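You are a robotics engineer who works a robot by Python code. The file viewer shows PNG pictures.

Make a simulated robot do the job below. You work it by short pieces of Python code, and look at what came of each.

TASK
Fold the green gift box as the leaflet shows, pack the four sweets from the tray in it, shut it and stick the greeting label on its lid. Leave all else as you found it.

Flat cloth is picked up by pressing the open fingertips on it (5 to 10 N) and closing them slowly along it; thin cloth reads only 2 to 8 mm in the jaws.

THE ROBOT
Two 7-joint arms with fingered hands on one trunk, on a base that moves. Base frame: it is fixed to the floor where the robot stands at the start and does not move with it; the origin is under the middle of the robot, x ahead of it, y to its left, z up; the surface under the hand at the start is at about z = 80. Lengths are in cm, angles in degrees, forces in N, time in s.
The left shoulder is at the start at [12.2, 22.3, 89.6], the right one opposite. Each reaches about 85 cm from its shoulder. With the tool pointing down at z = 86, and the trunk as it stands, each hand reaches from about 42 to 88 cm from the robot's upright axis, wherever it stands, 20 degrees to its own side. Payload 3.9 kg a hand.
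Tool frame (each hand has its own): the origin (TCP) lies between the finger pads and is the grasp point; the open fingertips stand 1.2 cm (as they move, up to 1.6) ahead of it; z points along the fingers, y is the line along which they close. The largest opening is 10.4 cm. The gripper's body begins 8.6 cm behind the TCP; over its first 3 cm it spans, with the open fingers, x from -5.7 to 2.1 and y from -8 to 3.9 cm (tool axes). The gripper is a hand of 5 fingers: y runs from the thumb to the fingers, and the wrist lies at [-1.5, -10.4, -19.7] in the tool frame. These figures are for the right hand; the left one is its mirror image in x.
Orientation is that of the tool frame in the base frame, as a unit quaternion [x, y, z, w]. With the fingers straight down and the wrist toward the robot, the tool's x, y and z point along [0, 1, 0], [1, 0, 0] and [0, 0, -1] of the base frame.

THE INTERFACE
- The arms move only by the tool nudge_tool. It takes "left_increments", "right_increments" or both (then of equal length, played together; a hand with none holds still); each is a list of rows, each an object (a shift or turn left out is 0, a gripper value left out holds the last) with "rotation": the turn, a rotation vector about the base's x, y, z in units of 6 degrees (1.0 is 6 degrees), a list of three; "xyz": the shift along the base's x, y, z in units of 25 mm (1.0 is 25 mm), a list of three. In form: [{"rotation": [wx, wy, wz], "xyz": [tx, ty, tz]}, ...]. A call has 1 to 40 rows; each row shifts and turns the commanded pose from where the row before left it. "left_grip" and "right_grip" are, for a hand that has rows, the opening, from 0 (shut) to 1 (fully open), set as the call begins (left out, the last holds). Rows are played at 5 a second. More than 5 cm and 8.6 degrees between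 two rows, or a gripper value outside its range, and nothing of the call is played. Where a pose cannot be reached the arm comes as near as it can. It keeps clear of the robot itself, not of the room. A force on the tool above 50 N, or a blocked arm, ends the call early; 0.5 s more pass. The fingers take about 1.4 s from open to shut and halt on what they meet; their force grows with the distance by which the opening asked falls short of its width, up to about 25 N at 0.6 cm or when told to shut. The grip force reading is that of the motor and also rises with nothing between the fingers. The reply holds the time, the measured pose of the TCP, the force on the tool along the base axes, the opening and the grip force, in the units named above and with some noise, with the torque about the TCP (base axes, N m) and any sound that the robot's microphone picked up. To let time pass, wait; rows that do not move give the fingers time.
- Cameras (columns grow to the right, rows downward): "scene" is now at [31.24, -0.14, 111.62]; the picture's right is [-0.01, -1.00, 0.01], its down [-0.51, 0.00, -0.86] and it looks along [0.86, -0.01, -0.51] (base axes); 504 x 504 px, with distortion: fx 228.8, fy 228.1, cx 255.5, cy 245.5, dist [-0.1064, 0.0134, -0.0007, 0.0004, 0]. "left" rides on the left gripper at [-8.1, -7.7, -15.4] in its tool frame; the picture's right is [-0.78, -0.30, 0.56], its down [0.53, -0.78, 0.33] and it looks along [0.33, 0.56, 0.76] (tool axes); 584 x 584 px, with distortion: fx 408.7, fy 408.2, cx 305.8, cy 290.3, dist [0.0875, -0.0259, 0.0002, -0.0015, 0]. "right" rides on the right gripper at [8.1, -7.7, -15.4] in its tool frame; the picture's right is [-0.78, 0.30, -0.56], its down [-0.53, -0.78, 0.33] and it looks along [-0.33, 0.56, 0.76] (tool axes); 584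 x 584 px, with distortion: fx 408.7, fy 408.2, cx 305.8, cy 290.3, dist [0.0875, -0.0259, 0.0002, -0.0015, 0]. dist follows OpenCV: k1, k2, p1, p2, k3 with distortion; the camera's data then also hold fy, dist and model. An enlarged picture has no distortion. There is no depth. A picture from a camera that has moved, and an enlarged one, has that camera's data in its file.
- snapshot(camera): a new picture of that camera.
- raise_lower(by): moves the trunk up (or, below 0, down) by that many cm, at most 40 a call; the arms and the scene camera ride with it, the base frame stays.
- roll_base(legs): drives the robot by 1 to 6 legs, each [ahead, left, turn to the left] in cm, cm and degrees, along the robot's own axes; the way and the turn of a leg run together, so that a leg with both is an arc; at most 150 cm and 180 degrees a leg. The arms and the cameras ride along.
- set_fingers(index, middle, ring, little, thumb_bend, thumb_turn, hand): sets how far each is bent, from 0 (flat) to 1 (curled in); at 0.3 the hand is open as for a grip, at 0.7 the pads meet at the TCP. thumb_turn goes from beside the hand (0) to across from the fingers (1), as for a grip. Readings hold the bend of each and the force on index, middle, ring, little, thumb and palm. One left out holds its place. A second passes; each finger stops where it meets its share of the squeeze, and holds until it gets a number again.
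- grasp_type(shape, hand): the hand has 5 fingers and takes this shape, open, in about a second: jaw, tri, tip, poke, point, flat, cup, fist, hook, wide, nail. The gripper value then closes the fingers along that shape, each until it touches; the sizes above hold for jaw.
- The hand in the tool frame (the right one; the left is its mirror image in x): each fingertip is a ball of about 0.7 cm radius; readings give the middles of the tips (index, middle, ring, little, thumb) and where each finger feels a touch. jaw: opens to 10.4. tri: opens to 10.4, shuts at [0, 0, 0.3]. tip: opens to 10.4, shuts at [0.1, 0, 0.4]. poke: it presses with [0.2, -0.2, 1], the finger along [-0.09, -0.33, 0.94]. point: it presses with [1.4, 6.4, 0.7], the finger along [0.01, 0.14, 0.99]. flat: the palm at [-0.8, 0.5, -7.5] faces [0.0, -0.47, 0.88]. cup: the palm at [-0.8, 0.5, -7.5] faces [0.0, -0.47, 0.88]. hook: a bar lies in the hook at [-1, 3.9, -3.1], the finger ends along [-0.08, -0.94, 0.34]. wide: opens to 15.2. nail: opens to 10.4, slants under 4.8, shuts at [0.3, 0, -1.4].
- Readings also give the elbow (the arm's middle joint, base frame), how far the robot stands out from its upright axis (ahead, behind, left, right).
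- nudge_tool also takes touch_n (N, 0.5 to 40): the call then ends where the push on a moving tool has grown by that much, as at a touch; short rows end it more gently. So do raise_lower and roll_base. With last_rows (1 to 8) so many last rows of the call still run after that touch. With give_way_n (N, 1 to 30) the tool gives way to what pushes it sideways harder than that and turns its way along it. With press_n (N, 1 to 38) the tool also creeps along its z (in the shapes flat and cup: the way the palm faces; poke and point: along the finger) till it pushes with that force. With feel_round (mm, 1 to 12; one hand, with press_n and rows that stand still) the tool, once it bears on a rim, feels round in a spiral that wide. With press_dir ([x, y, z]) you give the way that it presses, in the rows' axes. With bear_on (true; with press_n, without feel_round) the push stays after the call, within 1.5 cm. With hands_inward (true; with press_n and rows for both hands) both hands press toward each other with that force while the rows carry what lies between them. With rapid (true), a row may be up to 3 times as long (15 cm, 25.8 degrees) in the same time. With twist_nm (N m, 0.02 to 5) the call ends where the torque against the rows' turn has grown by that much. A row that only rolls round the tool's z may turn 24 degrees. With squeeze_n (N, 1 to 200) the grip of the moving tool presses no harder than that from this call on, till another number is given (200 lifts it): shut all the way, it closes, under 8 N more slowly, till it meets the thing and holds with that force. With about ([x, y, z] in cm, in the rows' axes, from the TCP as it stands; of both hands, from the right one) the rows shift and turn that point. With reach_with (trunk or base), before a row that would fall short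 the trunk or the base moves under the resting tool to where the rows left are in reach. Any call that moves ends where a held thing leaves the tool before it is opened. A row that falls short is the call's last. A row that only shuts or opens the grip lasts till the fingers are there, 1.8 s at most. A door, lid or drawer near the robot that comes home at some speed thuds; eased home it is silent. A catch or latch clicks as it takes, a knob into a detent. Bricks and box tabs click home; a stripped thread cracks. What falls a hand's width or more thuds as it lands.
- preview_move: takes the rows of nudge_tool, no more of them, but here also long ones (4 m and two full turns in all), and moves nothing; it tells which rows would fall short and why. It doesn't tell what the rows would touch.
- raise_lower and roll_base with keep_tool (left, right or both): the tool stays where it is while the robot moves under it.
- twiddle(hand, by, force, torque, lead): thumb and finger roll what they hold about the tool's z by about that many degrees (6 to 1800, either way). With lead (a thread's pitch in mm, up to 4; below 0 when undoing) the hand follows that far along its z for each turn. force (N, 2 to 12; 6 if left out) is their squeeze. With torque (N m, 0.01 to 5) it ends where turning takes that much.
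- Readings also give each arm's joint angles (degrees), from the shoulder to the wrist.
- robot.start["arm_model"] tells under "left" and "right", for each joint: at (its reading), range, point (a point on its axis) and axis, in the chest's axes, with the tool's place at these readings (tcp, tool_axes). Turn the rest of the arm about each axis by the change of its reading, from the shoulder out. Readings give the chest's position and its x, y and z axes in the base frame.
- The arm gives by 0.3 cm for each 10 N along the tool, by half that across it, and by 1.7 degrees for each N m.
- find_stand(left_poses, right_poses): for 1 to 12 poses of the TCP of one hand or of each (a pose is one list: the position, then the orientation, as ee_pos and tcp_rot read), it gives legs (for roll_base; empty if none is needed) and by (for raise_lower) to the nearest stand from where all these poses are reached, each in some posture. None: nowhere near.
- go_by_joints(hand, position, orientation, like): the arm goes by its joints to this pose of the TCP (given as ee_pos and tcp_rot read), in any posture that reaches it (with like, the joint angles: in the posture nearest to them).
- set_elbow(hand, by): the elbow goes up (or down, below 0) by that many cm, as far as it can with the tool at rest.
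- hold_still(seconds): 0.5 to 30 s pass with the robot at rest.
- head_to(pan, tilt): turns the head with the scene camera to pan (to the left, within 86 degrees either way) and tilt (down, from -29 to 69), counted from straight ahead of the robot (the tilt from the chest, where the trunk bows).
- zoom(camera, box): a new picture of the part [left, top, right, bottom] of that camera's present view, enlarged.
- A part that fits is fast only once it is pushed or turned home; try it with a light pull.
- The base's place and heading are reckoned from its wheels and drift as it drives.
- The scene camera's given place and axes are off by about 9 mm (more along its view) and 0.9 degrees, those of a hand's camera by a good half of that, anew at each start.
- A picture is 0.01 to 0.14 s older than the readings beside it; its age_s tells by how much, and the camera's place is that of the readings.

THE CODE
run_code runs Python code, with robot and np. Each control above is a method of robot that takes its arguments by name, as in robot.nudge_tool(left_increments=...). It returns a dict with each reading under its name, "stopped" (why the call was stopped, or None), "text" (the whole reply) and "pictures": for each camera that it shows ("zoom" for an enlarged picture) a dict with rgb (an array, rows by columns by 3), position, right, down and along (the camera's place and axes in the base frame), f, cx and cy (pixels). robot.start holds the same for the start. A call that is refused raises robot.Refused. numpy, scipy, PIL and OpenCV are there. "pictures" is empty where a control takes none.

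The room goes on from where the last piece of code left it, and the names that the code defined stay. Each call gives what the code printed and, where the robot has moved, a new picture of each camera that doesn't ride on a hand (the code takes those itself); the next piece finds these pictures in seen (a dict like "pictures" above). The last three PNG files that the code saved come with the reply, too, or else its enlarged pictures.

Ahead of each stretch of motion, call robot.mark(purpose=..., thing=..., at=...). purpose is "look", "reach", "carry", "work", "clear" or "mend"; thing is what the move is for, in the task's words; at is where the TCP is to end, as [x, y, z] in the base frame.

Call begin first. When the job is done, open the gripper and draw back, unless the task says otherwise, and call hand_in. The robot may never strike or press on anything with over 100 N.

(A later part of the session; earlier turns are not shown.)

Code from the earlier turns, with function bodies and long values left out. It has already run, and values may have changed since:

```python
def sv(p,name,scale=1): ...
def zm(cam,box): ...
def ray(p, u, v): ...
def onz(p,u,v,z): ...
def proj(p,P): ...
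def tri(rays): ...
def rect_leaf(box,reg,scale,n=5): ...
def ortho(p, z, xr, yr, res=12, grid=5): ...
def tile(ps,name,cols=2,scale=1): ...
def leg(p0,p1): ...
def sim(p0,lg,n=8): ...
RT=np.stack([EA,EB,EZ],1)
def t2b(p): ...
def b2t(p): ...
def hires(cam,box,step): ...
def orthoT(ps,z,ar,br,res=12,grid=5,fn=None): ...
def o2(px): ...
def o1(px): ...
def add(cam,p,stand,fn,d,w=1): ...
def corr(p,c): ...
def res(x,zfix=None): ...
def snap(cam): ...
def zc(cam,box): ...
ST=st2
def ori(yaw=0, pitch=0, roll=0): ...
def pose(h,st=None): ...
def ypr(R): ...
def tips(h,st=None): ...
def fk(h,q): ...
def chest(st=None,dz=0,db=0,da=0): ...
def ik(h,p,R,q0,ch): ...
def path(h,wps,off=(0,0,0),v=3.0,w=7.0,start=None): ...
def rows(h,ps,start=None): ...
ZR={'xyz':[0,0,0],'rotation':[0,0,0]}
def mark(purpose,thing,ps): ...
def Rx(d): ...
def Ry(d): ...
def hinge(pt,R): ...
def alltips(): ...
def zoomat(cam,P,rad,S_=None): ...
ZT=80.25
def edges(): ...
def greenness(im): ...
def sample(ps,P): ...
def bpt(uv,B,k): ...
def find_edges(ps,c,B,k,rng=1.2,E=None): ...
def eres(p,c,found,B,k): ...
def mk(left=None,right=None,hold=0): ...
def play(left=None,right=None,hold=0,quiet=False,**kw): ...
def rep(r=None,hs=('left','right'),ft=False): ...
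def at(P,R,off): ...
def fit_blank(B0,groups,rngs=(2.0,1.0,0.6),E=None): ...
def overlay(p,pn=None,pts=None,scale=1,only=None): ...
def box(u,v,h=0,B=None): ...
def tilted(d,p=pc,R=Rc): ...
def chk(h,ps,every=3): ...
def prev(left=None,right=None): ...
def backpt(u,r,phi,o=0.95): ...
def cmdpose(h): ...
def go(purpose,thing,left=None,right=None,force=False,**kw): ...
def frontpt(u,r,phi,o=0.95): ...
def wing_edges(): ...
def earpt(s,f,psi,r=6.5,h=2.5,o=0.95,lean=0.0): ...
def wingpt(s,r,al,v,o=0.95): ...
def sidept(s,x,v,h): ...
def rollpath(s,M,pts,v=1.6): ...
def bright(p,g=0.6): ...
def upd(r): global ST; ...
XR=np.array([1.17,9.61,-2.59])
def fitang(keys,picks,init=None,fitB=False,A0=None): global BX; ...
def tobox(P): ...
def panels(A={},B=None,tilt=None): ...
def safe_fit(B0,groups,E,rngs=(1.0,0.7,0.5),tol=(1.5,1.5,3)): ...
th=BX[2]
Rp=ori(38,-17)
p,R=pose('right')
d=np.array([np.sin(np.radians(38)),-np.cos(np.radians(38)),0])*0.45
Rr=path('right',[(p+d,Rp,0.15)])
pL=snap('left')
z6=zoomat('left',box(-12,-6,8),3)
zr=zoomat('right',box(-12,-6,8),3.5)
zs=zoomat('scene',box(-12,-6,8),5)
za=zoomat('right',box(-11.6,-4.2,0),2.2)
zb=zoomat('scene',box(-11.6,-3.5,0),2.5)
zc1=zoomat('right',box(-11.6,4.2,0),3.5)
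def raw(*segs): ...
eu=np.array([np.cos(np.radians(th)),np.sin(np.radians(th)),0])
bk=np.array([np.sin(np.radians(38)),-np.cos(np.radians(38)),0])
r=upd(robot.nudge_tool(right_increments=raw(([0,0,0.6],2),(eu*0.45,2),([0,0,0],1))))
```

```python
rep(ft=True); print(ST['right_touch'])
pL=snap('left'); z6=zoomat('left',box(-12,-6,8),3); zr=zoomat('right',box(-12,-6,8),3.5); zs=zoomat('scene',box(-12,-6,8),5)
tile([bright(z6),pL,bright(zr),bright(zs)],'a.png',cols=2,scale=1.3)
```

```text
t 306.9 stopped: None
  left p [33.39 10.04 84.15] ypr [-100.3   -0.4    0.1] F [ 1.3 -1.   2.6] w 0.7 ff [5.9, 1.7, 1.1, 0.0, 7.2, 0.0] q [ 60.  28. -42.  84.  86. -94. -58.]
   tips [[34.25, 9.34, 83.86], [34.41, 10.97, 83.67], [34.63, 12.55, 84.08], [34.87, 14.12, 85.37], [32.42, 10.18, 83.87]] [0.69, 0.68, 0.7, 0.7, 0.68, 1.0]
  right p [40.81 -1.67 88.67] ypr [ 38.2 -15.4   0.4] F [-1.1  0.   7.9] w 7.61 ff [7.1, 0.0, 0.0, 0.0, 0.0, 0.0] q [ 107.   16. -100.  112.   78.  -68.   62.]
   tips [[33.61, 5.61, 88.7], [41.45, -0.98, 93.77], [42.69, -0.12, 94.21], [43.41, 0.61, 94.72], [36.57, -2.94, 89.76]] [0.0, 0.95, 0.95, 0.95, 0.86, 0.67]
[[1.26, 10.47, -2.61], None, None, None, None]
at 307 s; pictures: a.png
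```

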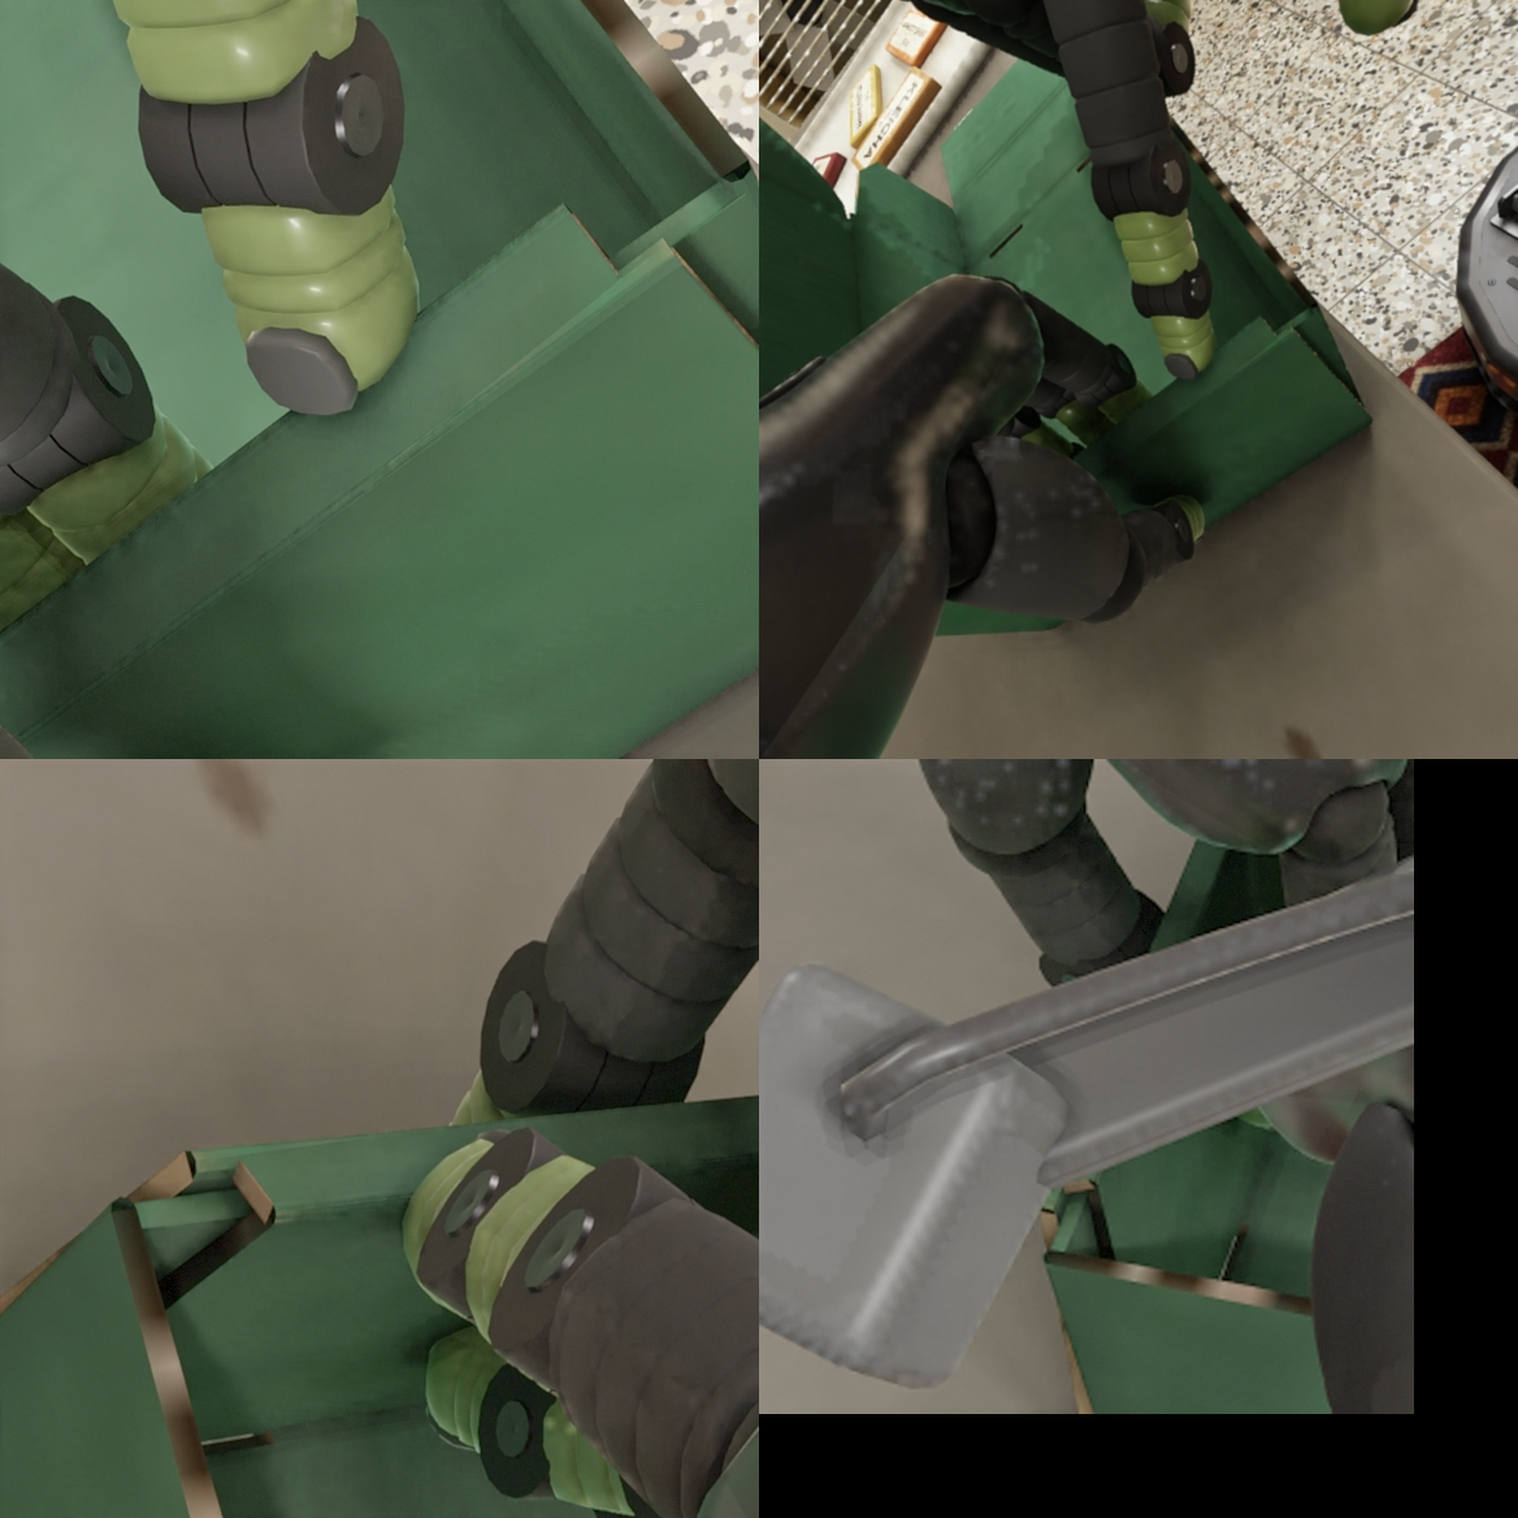

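```python
robot.mark(purpose='work',thing='green gift box',at=list(t2b(pose('right')[0]-[0,0,0.8])))
r=upd(robot.nudge_tool(right_increments=raw((bk*0.25,3),([0,0,0],5)),press_n=26,press_dir=[0,0,-1])); rep(r,ft=True); print(tobox(tips('right')[0]),ST['right_touch'])
pL=snap('left'); z6=zoomat('left',box(-12,-6,8),3); zr=zoomat('right',box(-12,-6,6),3.5); za=zoomat('right',box(-11.6,-3.2,0),2.2)
tile([bright(z6),pL,bright(zr),bright(za,.5)],'a.png',cols=2,scale=1.3)
```

```text
t 309.1 stopped: None
  left p [33.14  9.95 84.03] ypr [-100.4   -0.2    0.3] F [-5.   1.9  0.6] w 0.52 ff [4.2, 1.2, 0.2, 0.0, 9.8, 0.1] q [ 60.  28. -41.  84.  87. -94. -59.]
   tips [[33.82, 9.21, 83.73], [34.17, 10.92, 83.6], [34.27, 12.54, 84.13], [34.63, 14.02, 85.27], [31.87, 10.12, 83.7]] [0.7, 0.7, 0.71, 0.7, 0.67, 1.0]
  right p [40.73 -1.92 86.96] ypr [ 38.6 -12.6   0.7] F [ 3.3 -5.4 18.4] w 8.42 ff [20.6, 1.4, 0.0, 0.0, 0.1, 0.0] q [ 104.   17. -102.  115.   72.  -66.   65.]
   tips [[32.58, 5.87, 88.51], [41.53, -1.4, 92.05], [42.78, -0.55, 92.48], [43.52, 0.17, 92.99], [36.53, -3.25, 88.15]] [0.0, 0.95, 0.95, 0.95, 0.86, 0.67]
[-12.51  -5.47   8.26] [[1.56, 11.15, -4.08], [-1.62, 2.96, -2.75], None, None, None]
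at 309 s; pictures: scene, a.png
```

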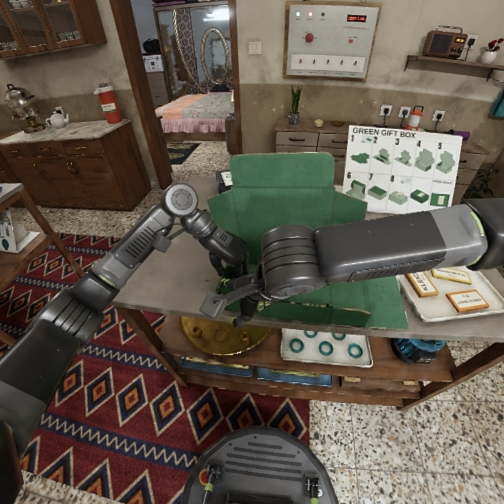

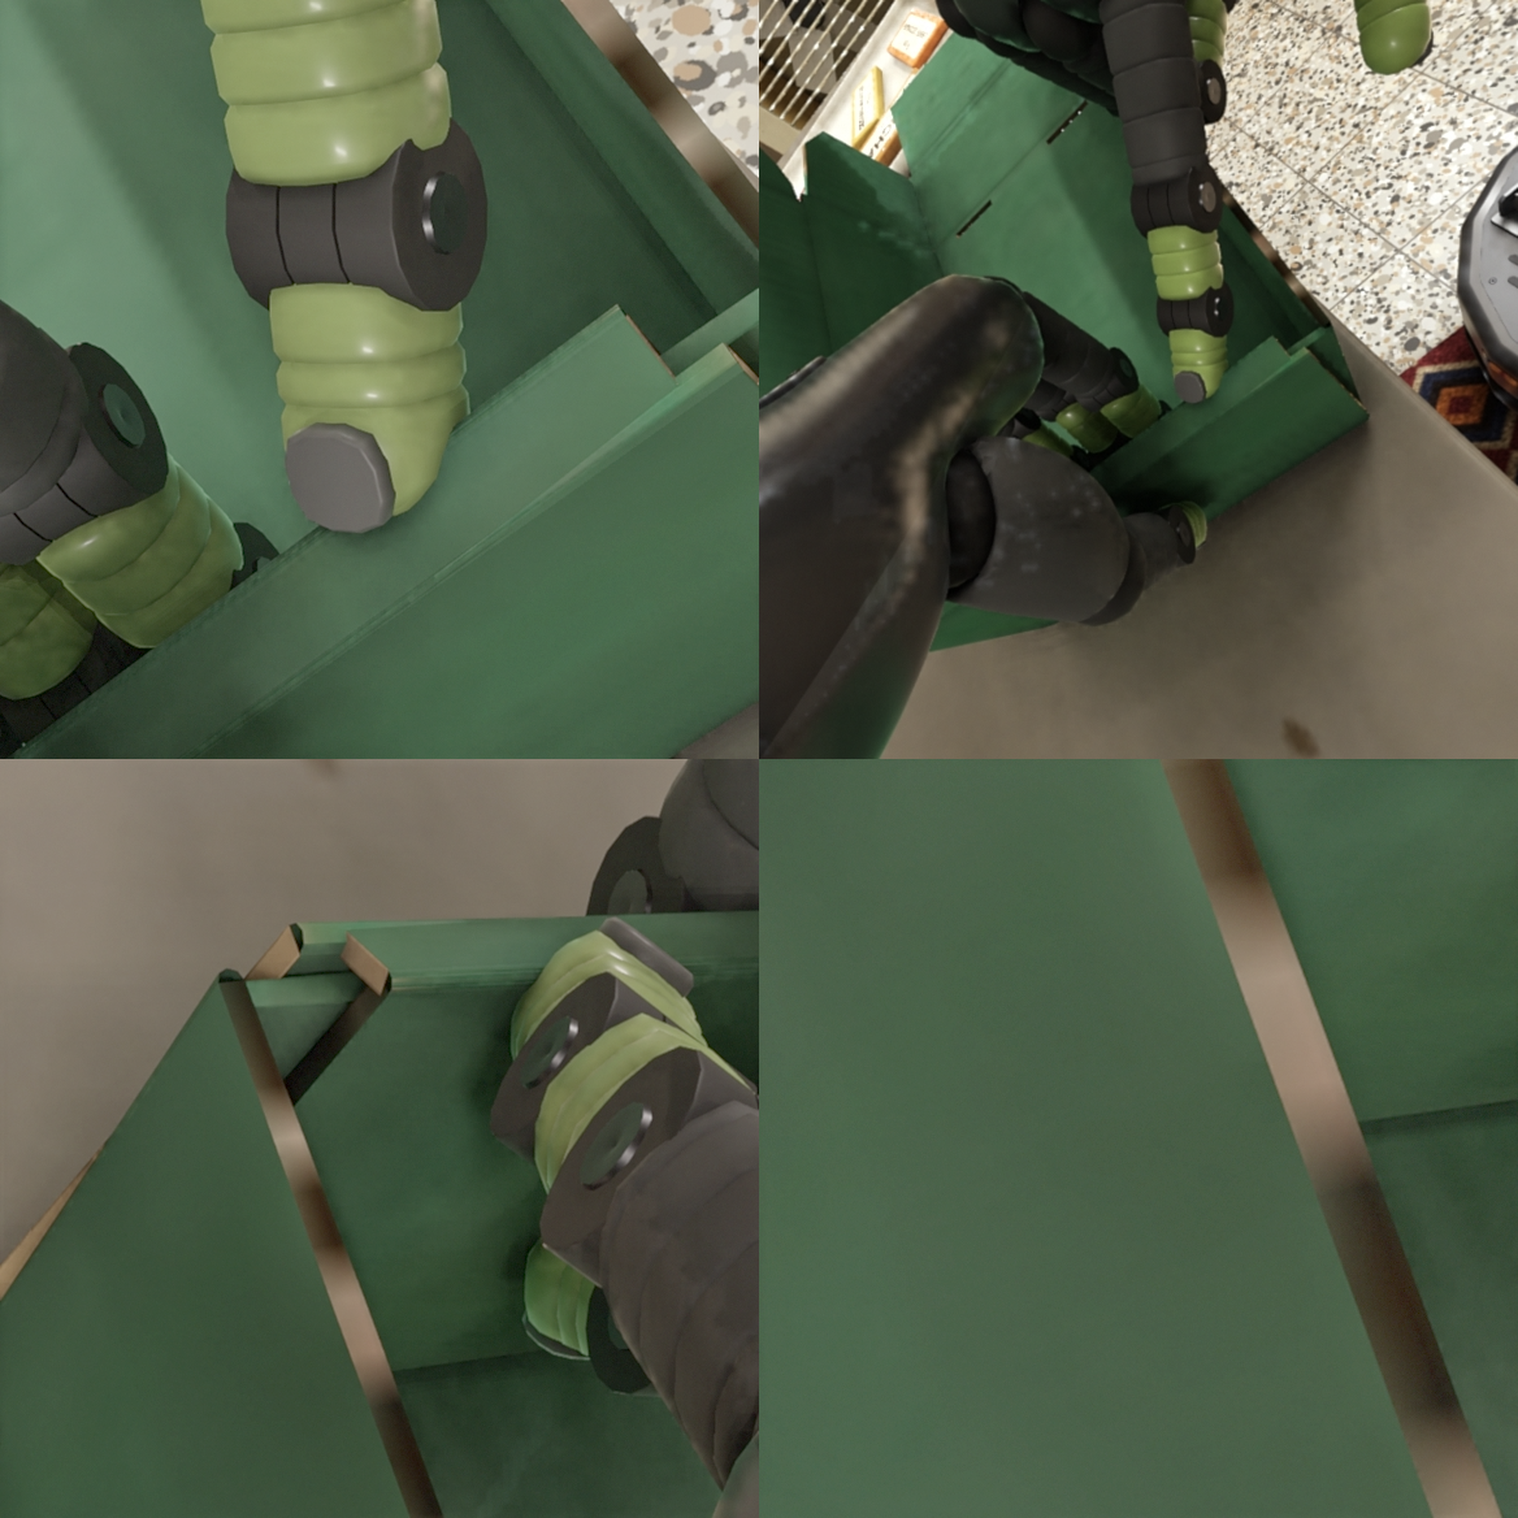

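```python
print(cmdpose('right')[0])
pc=cmdpose('right')[0]; tgt=np.array([40.85,-1.7,88.05])
robot.mark(purpose='work',thing='green gift box',at=list(t2b(tgt)))
r=upd(robot.nudge_tool(right_increments=raw((tgt-pc,5),([0,0,0],1)))); rep(r,ft=True); print(tobox(tips('right')[0]),ST['right_touch'])
zr0=zoomat('right',box(-12,-6,6),3.5); za0=zoomat('right',box(-11.6,-3.2,0),2.2)
r=upd(robot.nudge_tool(left_increments=[ZR]*6,left_grip=0,squeeze_n=3.5)); rep(r,ft=True); print(tobox(tips('right')[0]),ST['right_touch'])
zr=zoomat('right',box(-12,-6,6),3.5); za=zoomat('right',box(-11.6,-3.2,0),2.2)
tile([bright(zr0),bright(za0,.5),bright(zr),bright(za,.5)],'a.png',cols=2,scale=1.3)
```

```text
[40.96 -1.89 85.64]
t 310.8 stopped: None
  left p [33.27 10.04 84.16] ypr [-100.6    0.     0.3] F [0.7 0.8 0.3] w 0.49 ff [5.6, 2.2, 1.1, 0.0, 7.9, 0.0] q [ 60.  28. -41.  84.  87. -94. -59.]
   tips [[34.05, 9.32, 83.84], [34.35, 10.92, 83.76], [34.57, 12.59, 84.32], [34.77, 14.11, 85.4], [32.19, 10.27, 83.86]] [0.69, 0.69, 0.7, 0.7, 0.68, 1.0]
  right p [40.97 -1.87 88.6 ] ypr [ 37.9 -16.3   0.2] F [ 1.5 -0.9  4.8] w 7.76 ff [6.1, 0.0, 0.0, 0.0, 0.1, 0.0] q [ 106.   16. -100.  112.   79.  -69.   62.]
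   tips [[33.4, 5.52, 88.67], [41.56, -1.12, 93.7], [42.8, -0.27, 94.14], [43.52, 0.47, 94.65], [36.71, -3.1, 89.66]] [0.0, 0.95, 0.95, 0.95, 0.86, 0.67]
[-11.66  -5.72   8.42] [[1.58, 10.74, -3.05], None, None, None, None]
t 312.6 stopped: None
  left p [33.26 10.07 84.13] ypr [-100.6    0.     0.3] F [ 0.7 -0.2  1.4] w 0.69 ff [1.6, 0.5, 0.8, 0.0, 2.8, 0.1] q [ 60.  28. -41.  84.  87. -94. -59.]
   tips [[34.04, 9.35, 83.81], [34.34, 10.95, 83.73], [34.46, 12.67, 84.08], [34.75, 14.14, 85.37], [32.06, 10.33, 83.78]] [0.69, 0.69, 0.7, 0.7, 0.67, 1.0]
  right p [41.02 -1.95 88.31] ypr [ 38.  -16.9   0.1] F [ 1.4 -0.6 -0.3] w 8.29 ff [0.4, 0.1, 0.0, 0.0, 0.0, 0.0] q [ 106.   16. -100.  112.   79.  -69.   62.]
   tips [[33.65, 6.03, 88.55], [41.57, -1.17, 93.41], [42.8, -0.31, 93.86], [43.52, 0.44, 94.36], [36.76, -3.17, 89.34]] [0.0, 0.95, 0.95, 0.95, 0.86, 0.67]
[-11.46  -5.19   8.3 ] [[1.45, 10.85, -3.21], None, None, None, None]
at 313 s; pictures: scene, a.png
```

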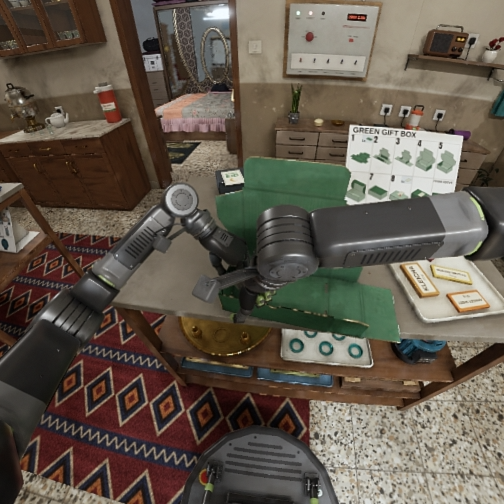

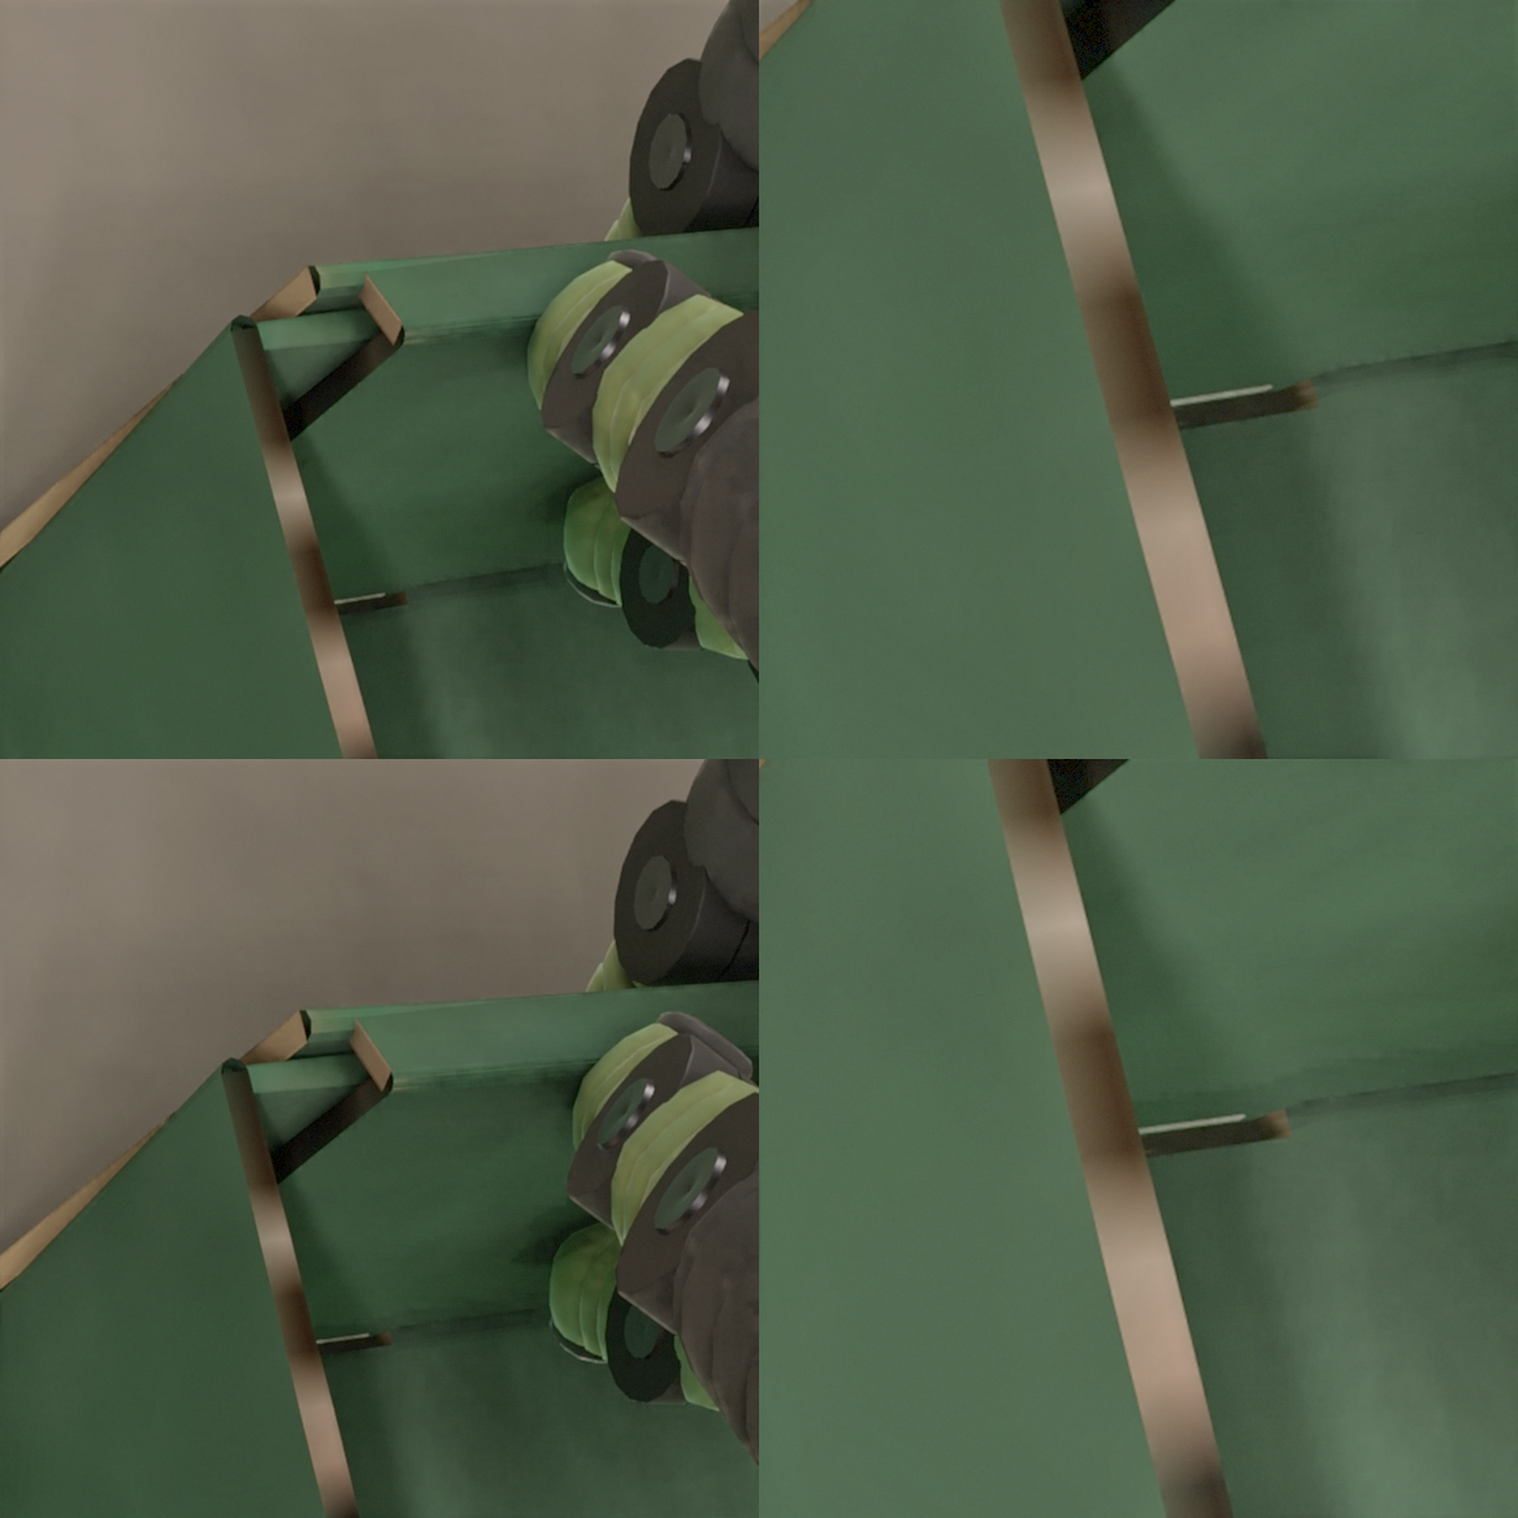

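```python
pS=zoomat('scene',box(20,0,0),12)
t1=zoomat('scene',box(28.5,4.2,0),2.5); t2=zoomat('scene',box(28.5,-4.2,0),2.5); t3=zoomat('left',box(11.7,4.2,0),3)
tile([pS,bright(t1),bright(t2),bright(t3)],'a.png',cols=2,scale=1.3)
```

```text
at 313 s; pictures: a.png
```

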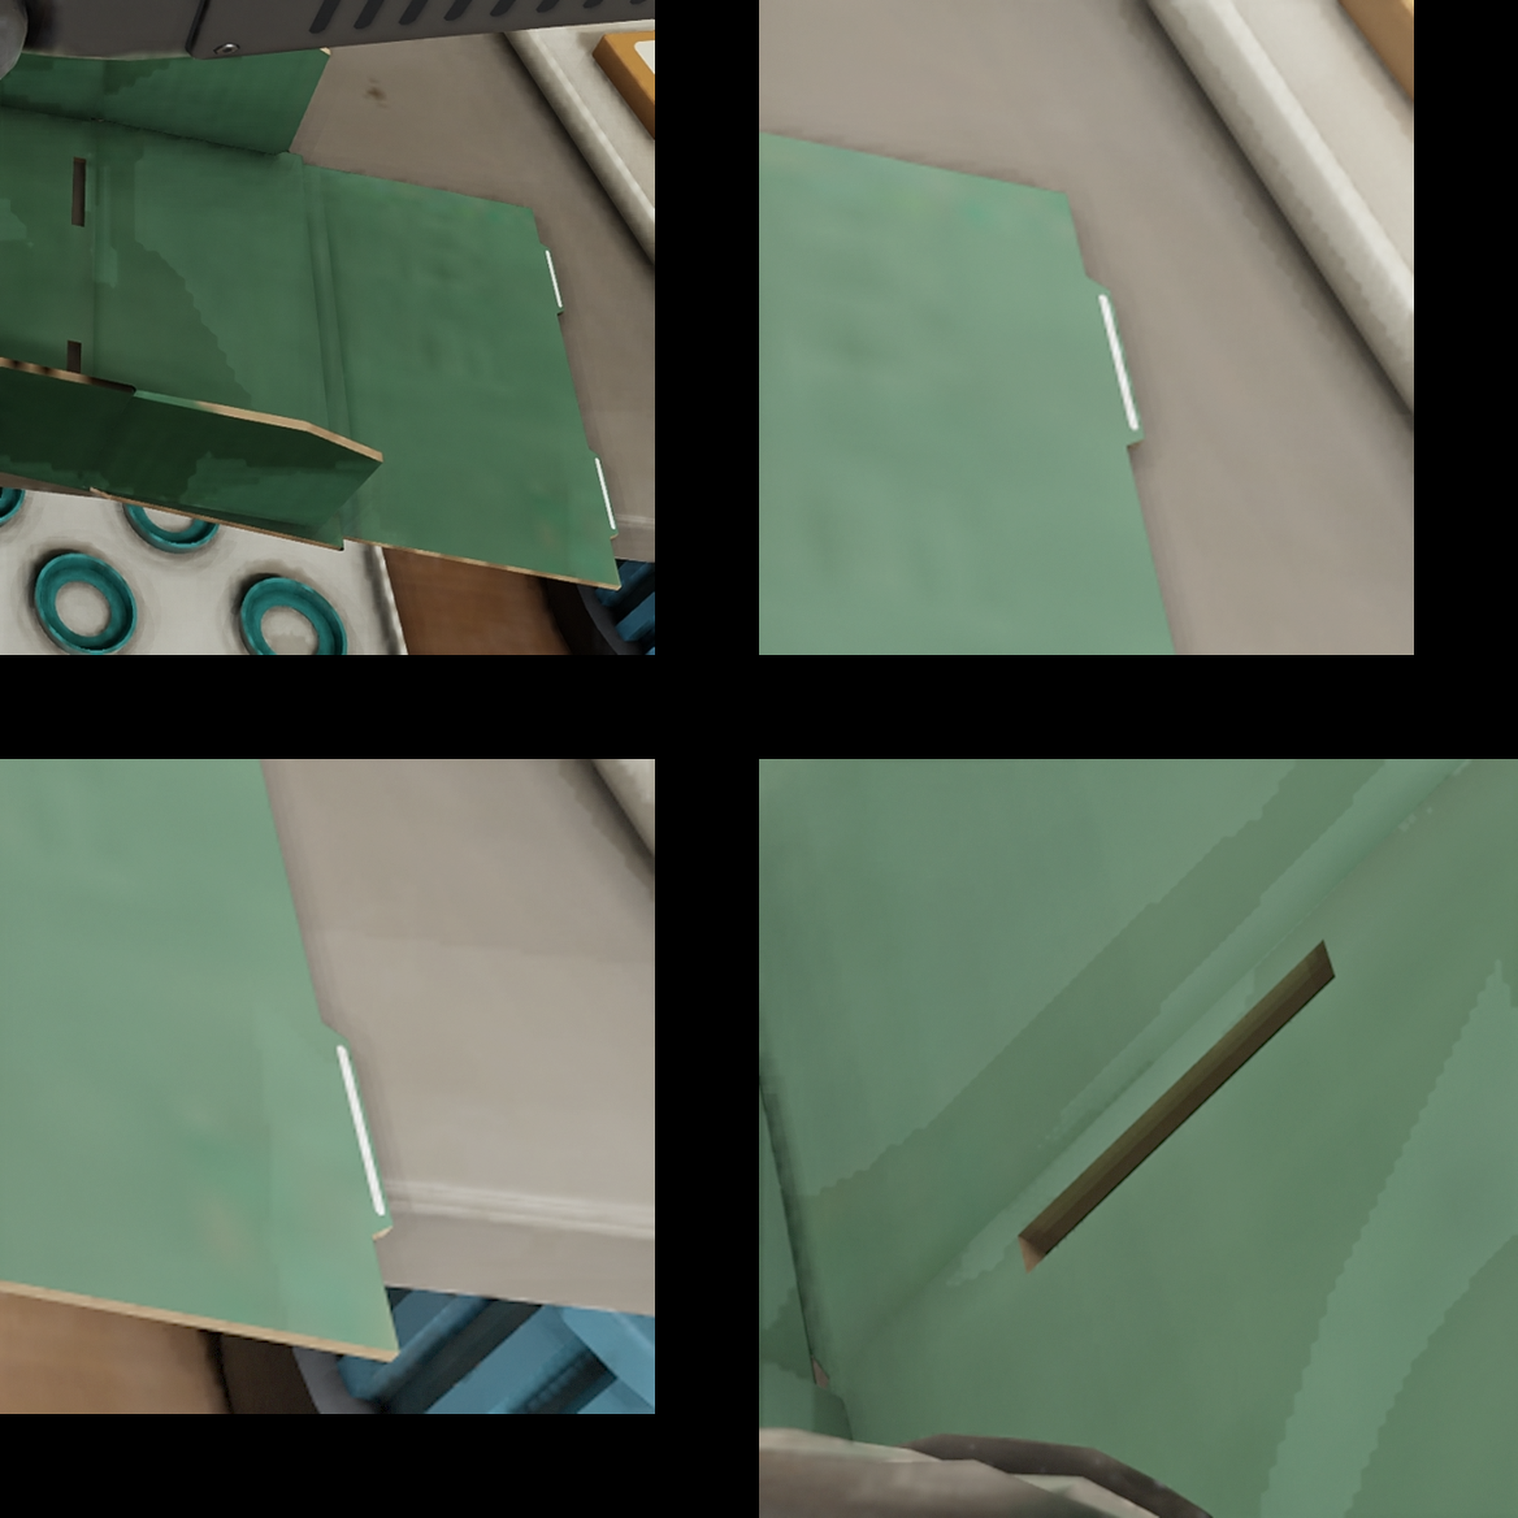

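```python
def oz(p,x,y,xo=0,yo=0,z=ZT,S=1.3):
    return tobox(onz(p,((x-xo+0.5)/S-0.5,(y-yo+0.5)/S-0.5),z))
try:
    for nm,p,xo,yo,pts in [('t1',t1,759,0,[(1066,193),(1087,276),(1108,291),(1103,296),(1135,429),(1143,437),(1128,445)]),('t2',t2,0,759,[(322,1022),(348,1042),(341,1046),(381,1214),(391,1224),(373,1238),(398,1350)]),('s',pS,0,0,[(74,158),(86,159),(72,225),(85,226),(69,341),(81,342),(99,160),(95,340),(310,185),(320,186),(548,252),(560,305),(533,209)])]:
        print(nm,[oz(p,x,y,xo,yo)[:2].round(2).tolist() for x,y in pts])
except Exception as e: print(e)
```

```text
onz() missing 1 required positional argument: 'z'
at 313 s; pictures: none, as the robot has not moved
```

```python
def oz(p,x,y,xo=0,yo=0,z=ZT,S=1.3):
    return tobox(b2t(onz(p,(x-xo+0.5)/S-0.5,(y-yo+0.5)/S-0.5,z)))
for nm,p,xo,yo,pts in [('t1',t1,759,0,[(1066,193),(1087,276),(1108,291),(1103,296),(1135,429),(1143,437),(1128,445)]),('t2',t2,0,759,[(322,1022),(348,1042),(341,1046),(381,1214),(391,1224),(373,1238),(398,1350)]),('s',pS,0,0,[(74,158),(86,159),(72,225),(85,226),(69,341),(81,342),(99,160),(95,340),(310,185),(320,186),(548,252),(560,305),(533,209)])]:
    print(nm,[oz(p,x,y,xo,yo)[:2].round(2).tolist() for x,y in pts])
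```

```text
t1 [[28.69, 6.92], [28.69, 5.32], [28.95, 5.09], [28.86, 4.98], [28.83, 2.54], [28.92, 2.42], [28.67, 2.22]]
t2 [[28.58, -3.09], [28.86, -3.33], [28.75, -3.42], [28.72, -5.87], [28.81, -5.99], [28.54, -6.25], [28.5, -7.78]]
s [[11.6, 5.49], [12.06, 5.55], [11.56, 2.23], [12.04, 2.29], [11.52, -2.86], [11.93, -2.8], [12.56, 5.61], [12.42, -2.61], [20.54, 6.19], [20.91, 6.23], [28.86, 4.95], [28.81, 2.62], [28.71, 6.9]]
at 313 s; pictures: none, as the robot has not moved
```

```python
p,R=pose('right'); print(ST['right_fingertips'][0], 'touch',tobox(p+R@np.array(ST['right_touch'][0])))
print('prev touch',tobox(np.array([40.97,-1.87,88.6])+ori(37.9,-16.3,0.2)@np.array([1.58,10.74,-3.05])), tobox(np.array([40.81,-1.67,88.67])+ori(38.2,-15.4,0.4)@np.array([1.26,10.47,-2.61])))
pl,Rl=pose('left'); print([None if t is None else tobox(pl+Rl@np.array(t)).round(2) for t in ST['left_touch']])
print([ (j['range']) for j in robot.start['arm_model']['right']['joints']] if 'joints' in robot.start['arm_model']['right'] else robot.start['arm_model']['right'].keys())
for yw,pt in [(38,-38),(30,-40),(45,-40)]:
    Rr=path('right',[(box(-11.9,-5.9,9.8),ori(yw,pt),1.5)],off=XR); chk('right',Rr,9); a,n=mk(None,Rr); print([l for l in robot.preview_move(**a)['text'].split('\n') if 'fingertips at' not in l])
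```

```text
[0.9, 10.29, -3.37] touch [-12.19  -5.22   7.99]
prev touch [-12.23  -5.34   8.27] [-11.96  -5.25   8.16]
[array([-11.98,  -1.92,   3.44]), array([-11.89,  -0.29,   3.52]), array([-11.9 ,   1.47,   3.91]), None, array([-13.  ,  -1.2 ,   3.57])]
dict_keys(['at', 'range', 'point', 'axis', 'slides', 'tcp', 'tool_axes'])
   0 [107.  14. -97. 106.  87. -74.  56.] 0.0 elb [ 73.  -4. 115.] wr [ 43.  -3. 112.]
   3 [110.   4. -96.  86. 105. -87.  43.] 0.0 elb [ 68.  -4. 117.] wr [ 38.   3. 116.]
['every row is in reach']
   0 [107.  13. -97. 106.  88. -74.  58.] 0.0 elb [ 73.  -4. 116.] wr [ 43.  -3. 112.]
   3 [110.   3. -96.  84. 108. -88.  50.] 0.0 elb [ 67.  -4. 117.] wr [ 38.   3. 116.]
['every row is in reach']
   0 [107.  14. -97. 105.  88. -74.  53.] 0.0 elb [ 73.  -4. 115.] wr [ 43.  -2. 112.]
   3 [110.   3. -96.  82. 107. -89.  33.] 0.0 elb [ 67.  -4. 117.] wr [ 38.   4. 116.]
['every row is in reach']
at 313 s; pictures: scene
```

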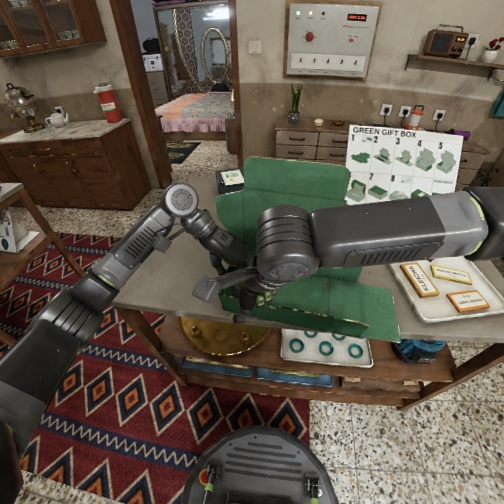

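```python
print(robot.start['arm_model']['right']['range'])
Rp=ori(18,-46); XR2=np.array([1.1,9.9,-2.9])
Rr=path('right',[(box(-11.6,-5.6,9.7),ori(35,-22),1.0),(box(-12.15,-5.9,9.8),Rp,1.0)],off=XR2); chk('right',Rr,9)
r=go('reach','green gift box',right=Rr,hold=1); rep(r,ft=True); print(r['right_fingertips'][0],tobox(tips('right')[0]))
pL=snap('left'); z6=zoomat('left',box(-12,-6,8),3); zr=zoomat('right',box(-12,-6,7),3.5); zs=zoomat('scene',box(-12,-6,7),5)
tile([bright(z6),pL,bright(zr),bright(zs)],'a.png',cols=2,scale=1.3)
```

```text
[[-66.0, 170.0], [-23.0, 147.0], [-147.0, 147.0], [2.0, 144.0], [-164.0, 164.0], [-115.0, 115.0], [-172.0, 172.0]]
   0 [107.  15. -98. 109.  84. -73.  60.] 0.0 elb [ 74.  -4. 116.] wr [ 44.  -4. 112.]
   6 [110.  -1. -96.  78. 113. -92.  60.] 0.0 elb [ 65.  -4. 117.] wr [ 36.   4. 116.]
t 314.7 stopped: None
  right p [36.76 -3.05 95.13] ypr [ 17.9 -46.3   0.2] F [0.6 0.2 0.2] w 7.38 ff [0.0, 0.1, 0.0, 0.1, 0.1, 0.0] q [109.  -0. -95.  79. 112. -92.  61.]
t 314.7 stopped: None
  left p [33.28 10.03 84.  ] ypr [-100.6    0.     0.3] F [-1.4 -0.6  1. ] w 0.69 ff [1.6, 0.3, 0.5, 0.0, 3.4, 0.0] q [ 60.  29. -42.  84.  87. -94. -59.]
   tips [[34.06, 9.31, 83.68], [34.36, 10.91, 83.6], [34.48, 12.64, 83.95], [34.77, 14.1, 85.24], [32.05, 10.18, 83.64]] [0.69, 0.69, 0.7, 0.7, 0.66, 1.0]
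  right p [36.76 -3.05 95.13] ypr [ 17.9 -46.3   0.2] F [0.6 0.2 0.2] w 7.38 ff [0.0, 0.1, 0.0, 0.1, 0.1, 0.0] q [109.  -0. -95.  79. 112. -92.  61.]
   tips [[33.01, 4.67, 89.96], [36.79, -0.15, 99.43], [38.17, 0.46, 99.86], [39.03, 1.13, 100.23], [32.24, -2.46, 95.22]] [0.0, 0.95, 0.95, 0.95, 0.86, 0.67]
[1.18, 9.61, -2.57] [-11.95  -6.62   9.71]
at 315 s; pictures: scene, a.png
```

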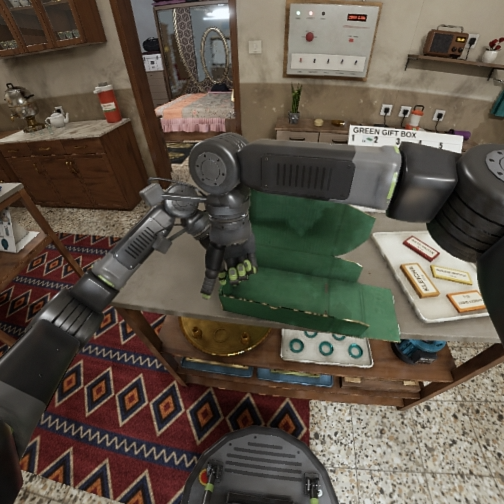

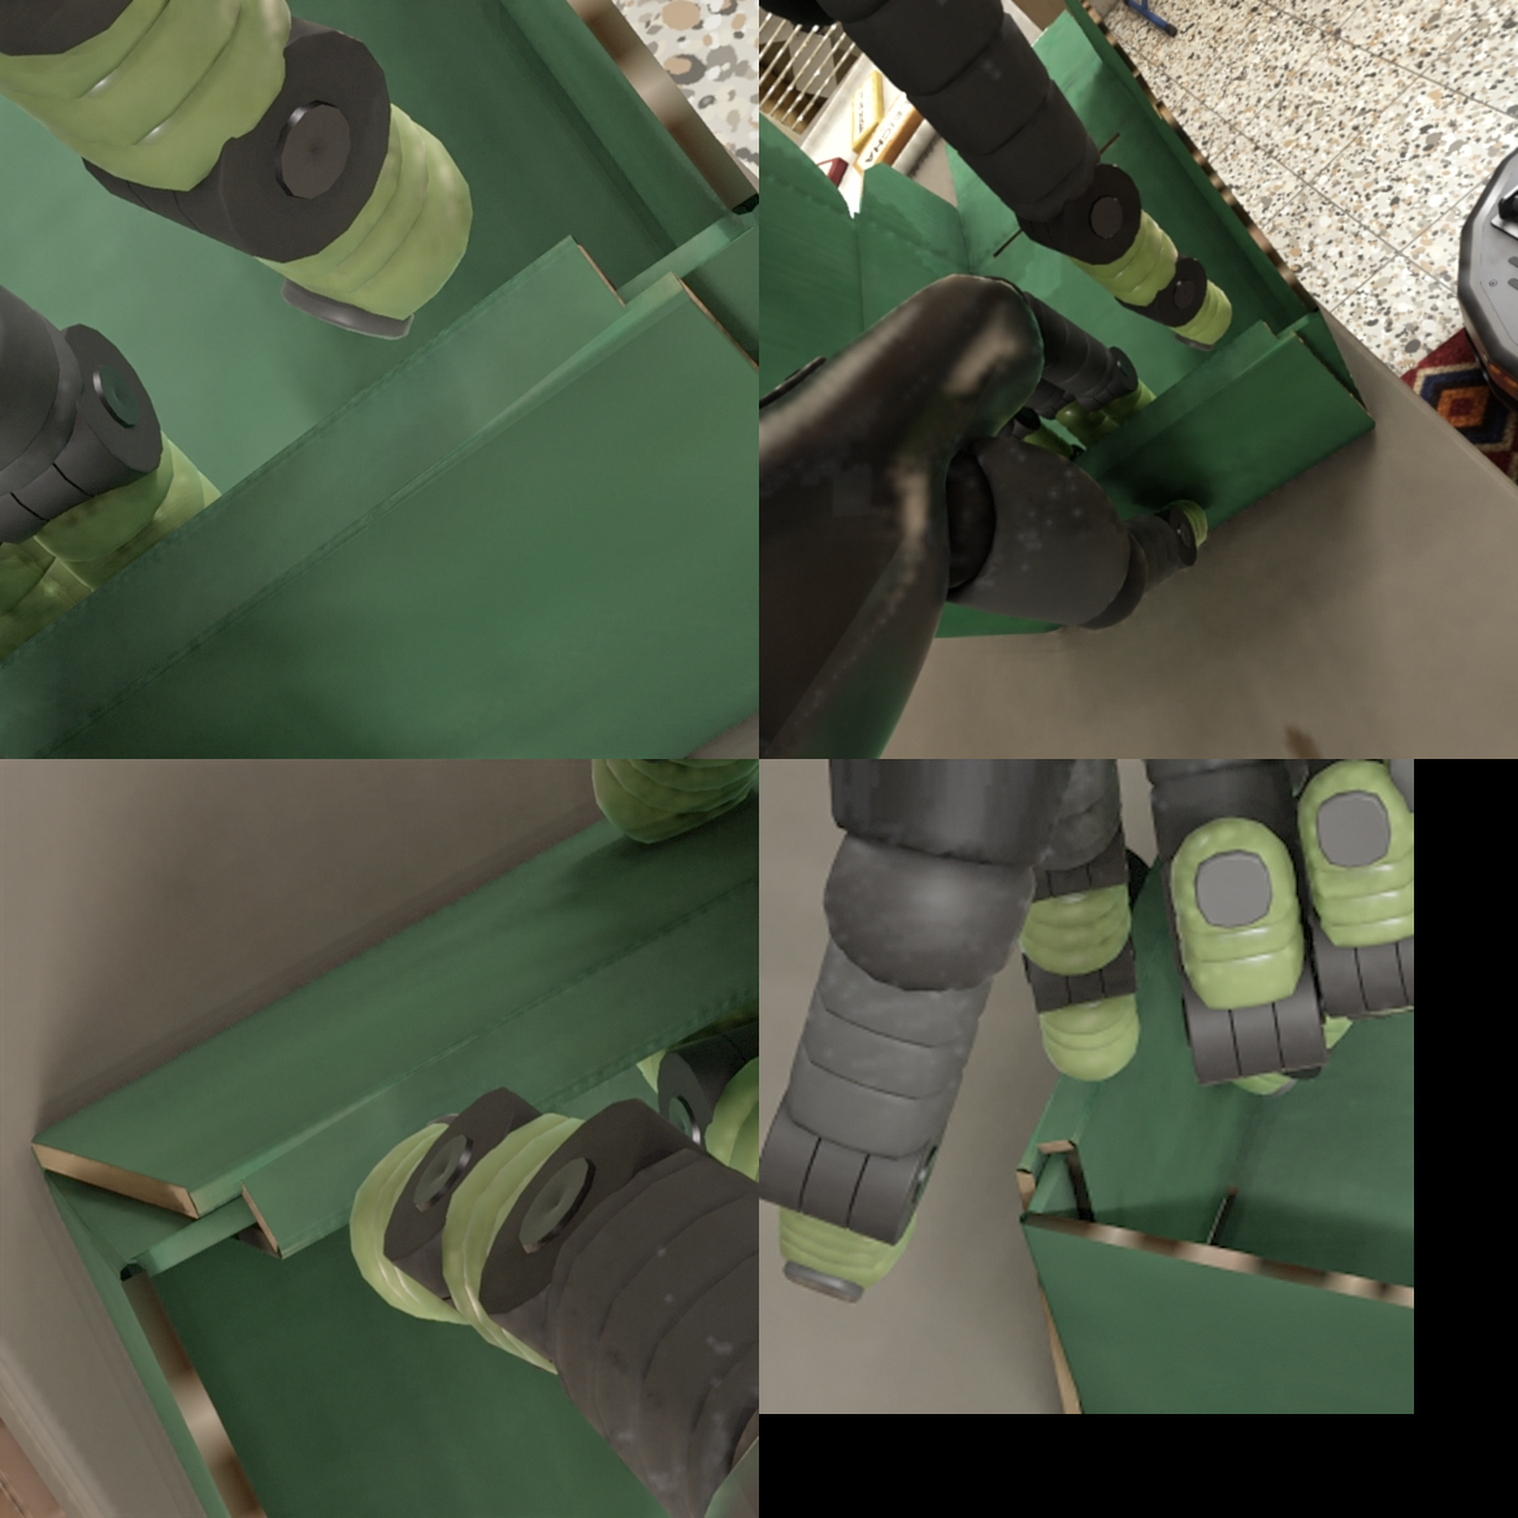

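```python
Rr=path('right',[(box(-12.2,-6.1,9.3),Rp,0.5),(box(-12.2,-6.1,8.4),Rp,0.3)],off=XR)
r=go('work','green gift box',right=Rr,touch_n=3,squeeze_n=200); print(tobox(tips('right')[0]),r['right_touch'][0],r['right_fingertips'][0])
r=upd(robot.nudge_tool(right_increments=[ZR]*6,press_n=20,press_dir=[0,0,-1])); rep(r,ft=True); print(tobox(tips('right')[0]),r['right_touch'][0],r['right_fingertips'][0])
pL=snap('left'); z6=zoomat('left',box(-12,-6,8),3); zr=zoomat('right',box(-12,-6,7),3.5); zs=zoomat('scene',box(-12,-6,6),5)
tile([bright(z6),pL,bright(zr),bright(zs)],'a.png',cols=2,scale=1.3)
```

```text
t 316.2 stopped: stopped in row 5 (right hand): the force on the tool changed by as much as was asked; the commanded pose now lies on the row's line, as far along as the tool got
  right p [36.66 -2.61 94.15] ypr [ 18.1 -46.    0.2] F [0.9 0.2 1.2] w 7.37 ff [1.0, 0.1, 0.0, 0.1, 0.0, 0.1] q [108.  -1. -96.  78. 111. -91.  60.]
[-12.14  -6.19   8.77] [1.16, 10.33, -2.42] [1.18, 9.61, -2.57]
t 318.0 stopped: None
  left p [33.14  9.77 84.1 ] ypr [-100.6   -0.1    0.3] F [-1.2  0.9  0.2] w 0.73 ff [1.0, 0.2, 0.1, 0.0, 2.7, 0.0] q [ 60.  29. -42.  84.  87. -94. -59.]
   tips [[33.92, 9.05, 83.78], [34.26, 10.66, 83.85], [34.46, 12.38, 84.11], [34.63, 13.84, 85.34], [31.86, 10.01, 83.87]] [0.68, 0.69, 0.7, 0.7, 0.66, 1.0]
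  right p [36.47 -2.59 93.85] ypr [ 18.2 -43.7   0.3] F [ 2.  -6.8 17.7] w 7.31 ff [18.0, 0.0, 0.1, 0.1, 0.1, 0.0] q [108.  -0. -96.  80. 109. -89.  61.]
   tips [[32.77, 5.06, 88.92], [36.55, 0.12, 98.27], [37.94, 0.72, 98.7], [38.8, 1.38, 99.09], [31.95, -2.03, 94.04]] [0.0, 0.95, 0.95, 0.95, 0.86, 0.67]
[-12.23  -6.25   8.67] [0.88, 10.31, -2.36] [1.1, 9.5, -2.25]
at 318 s; pictures: scene, a.png
```

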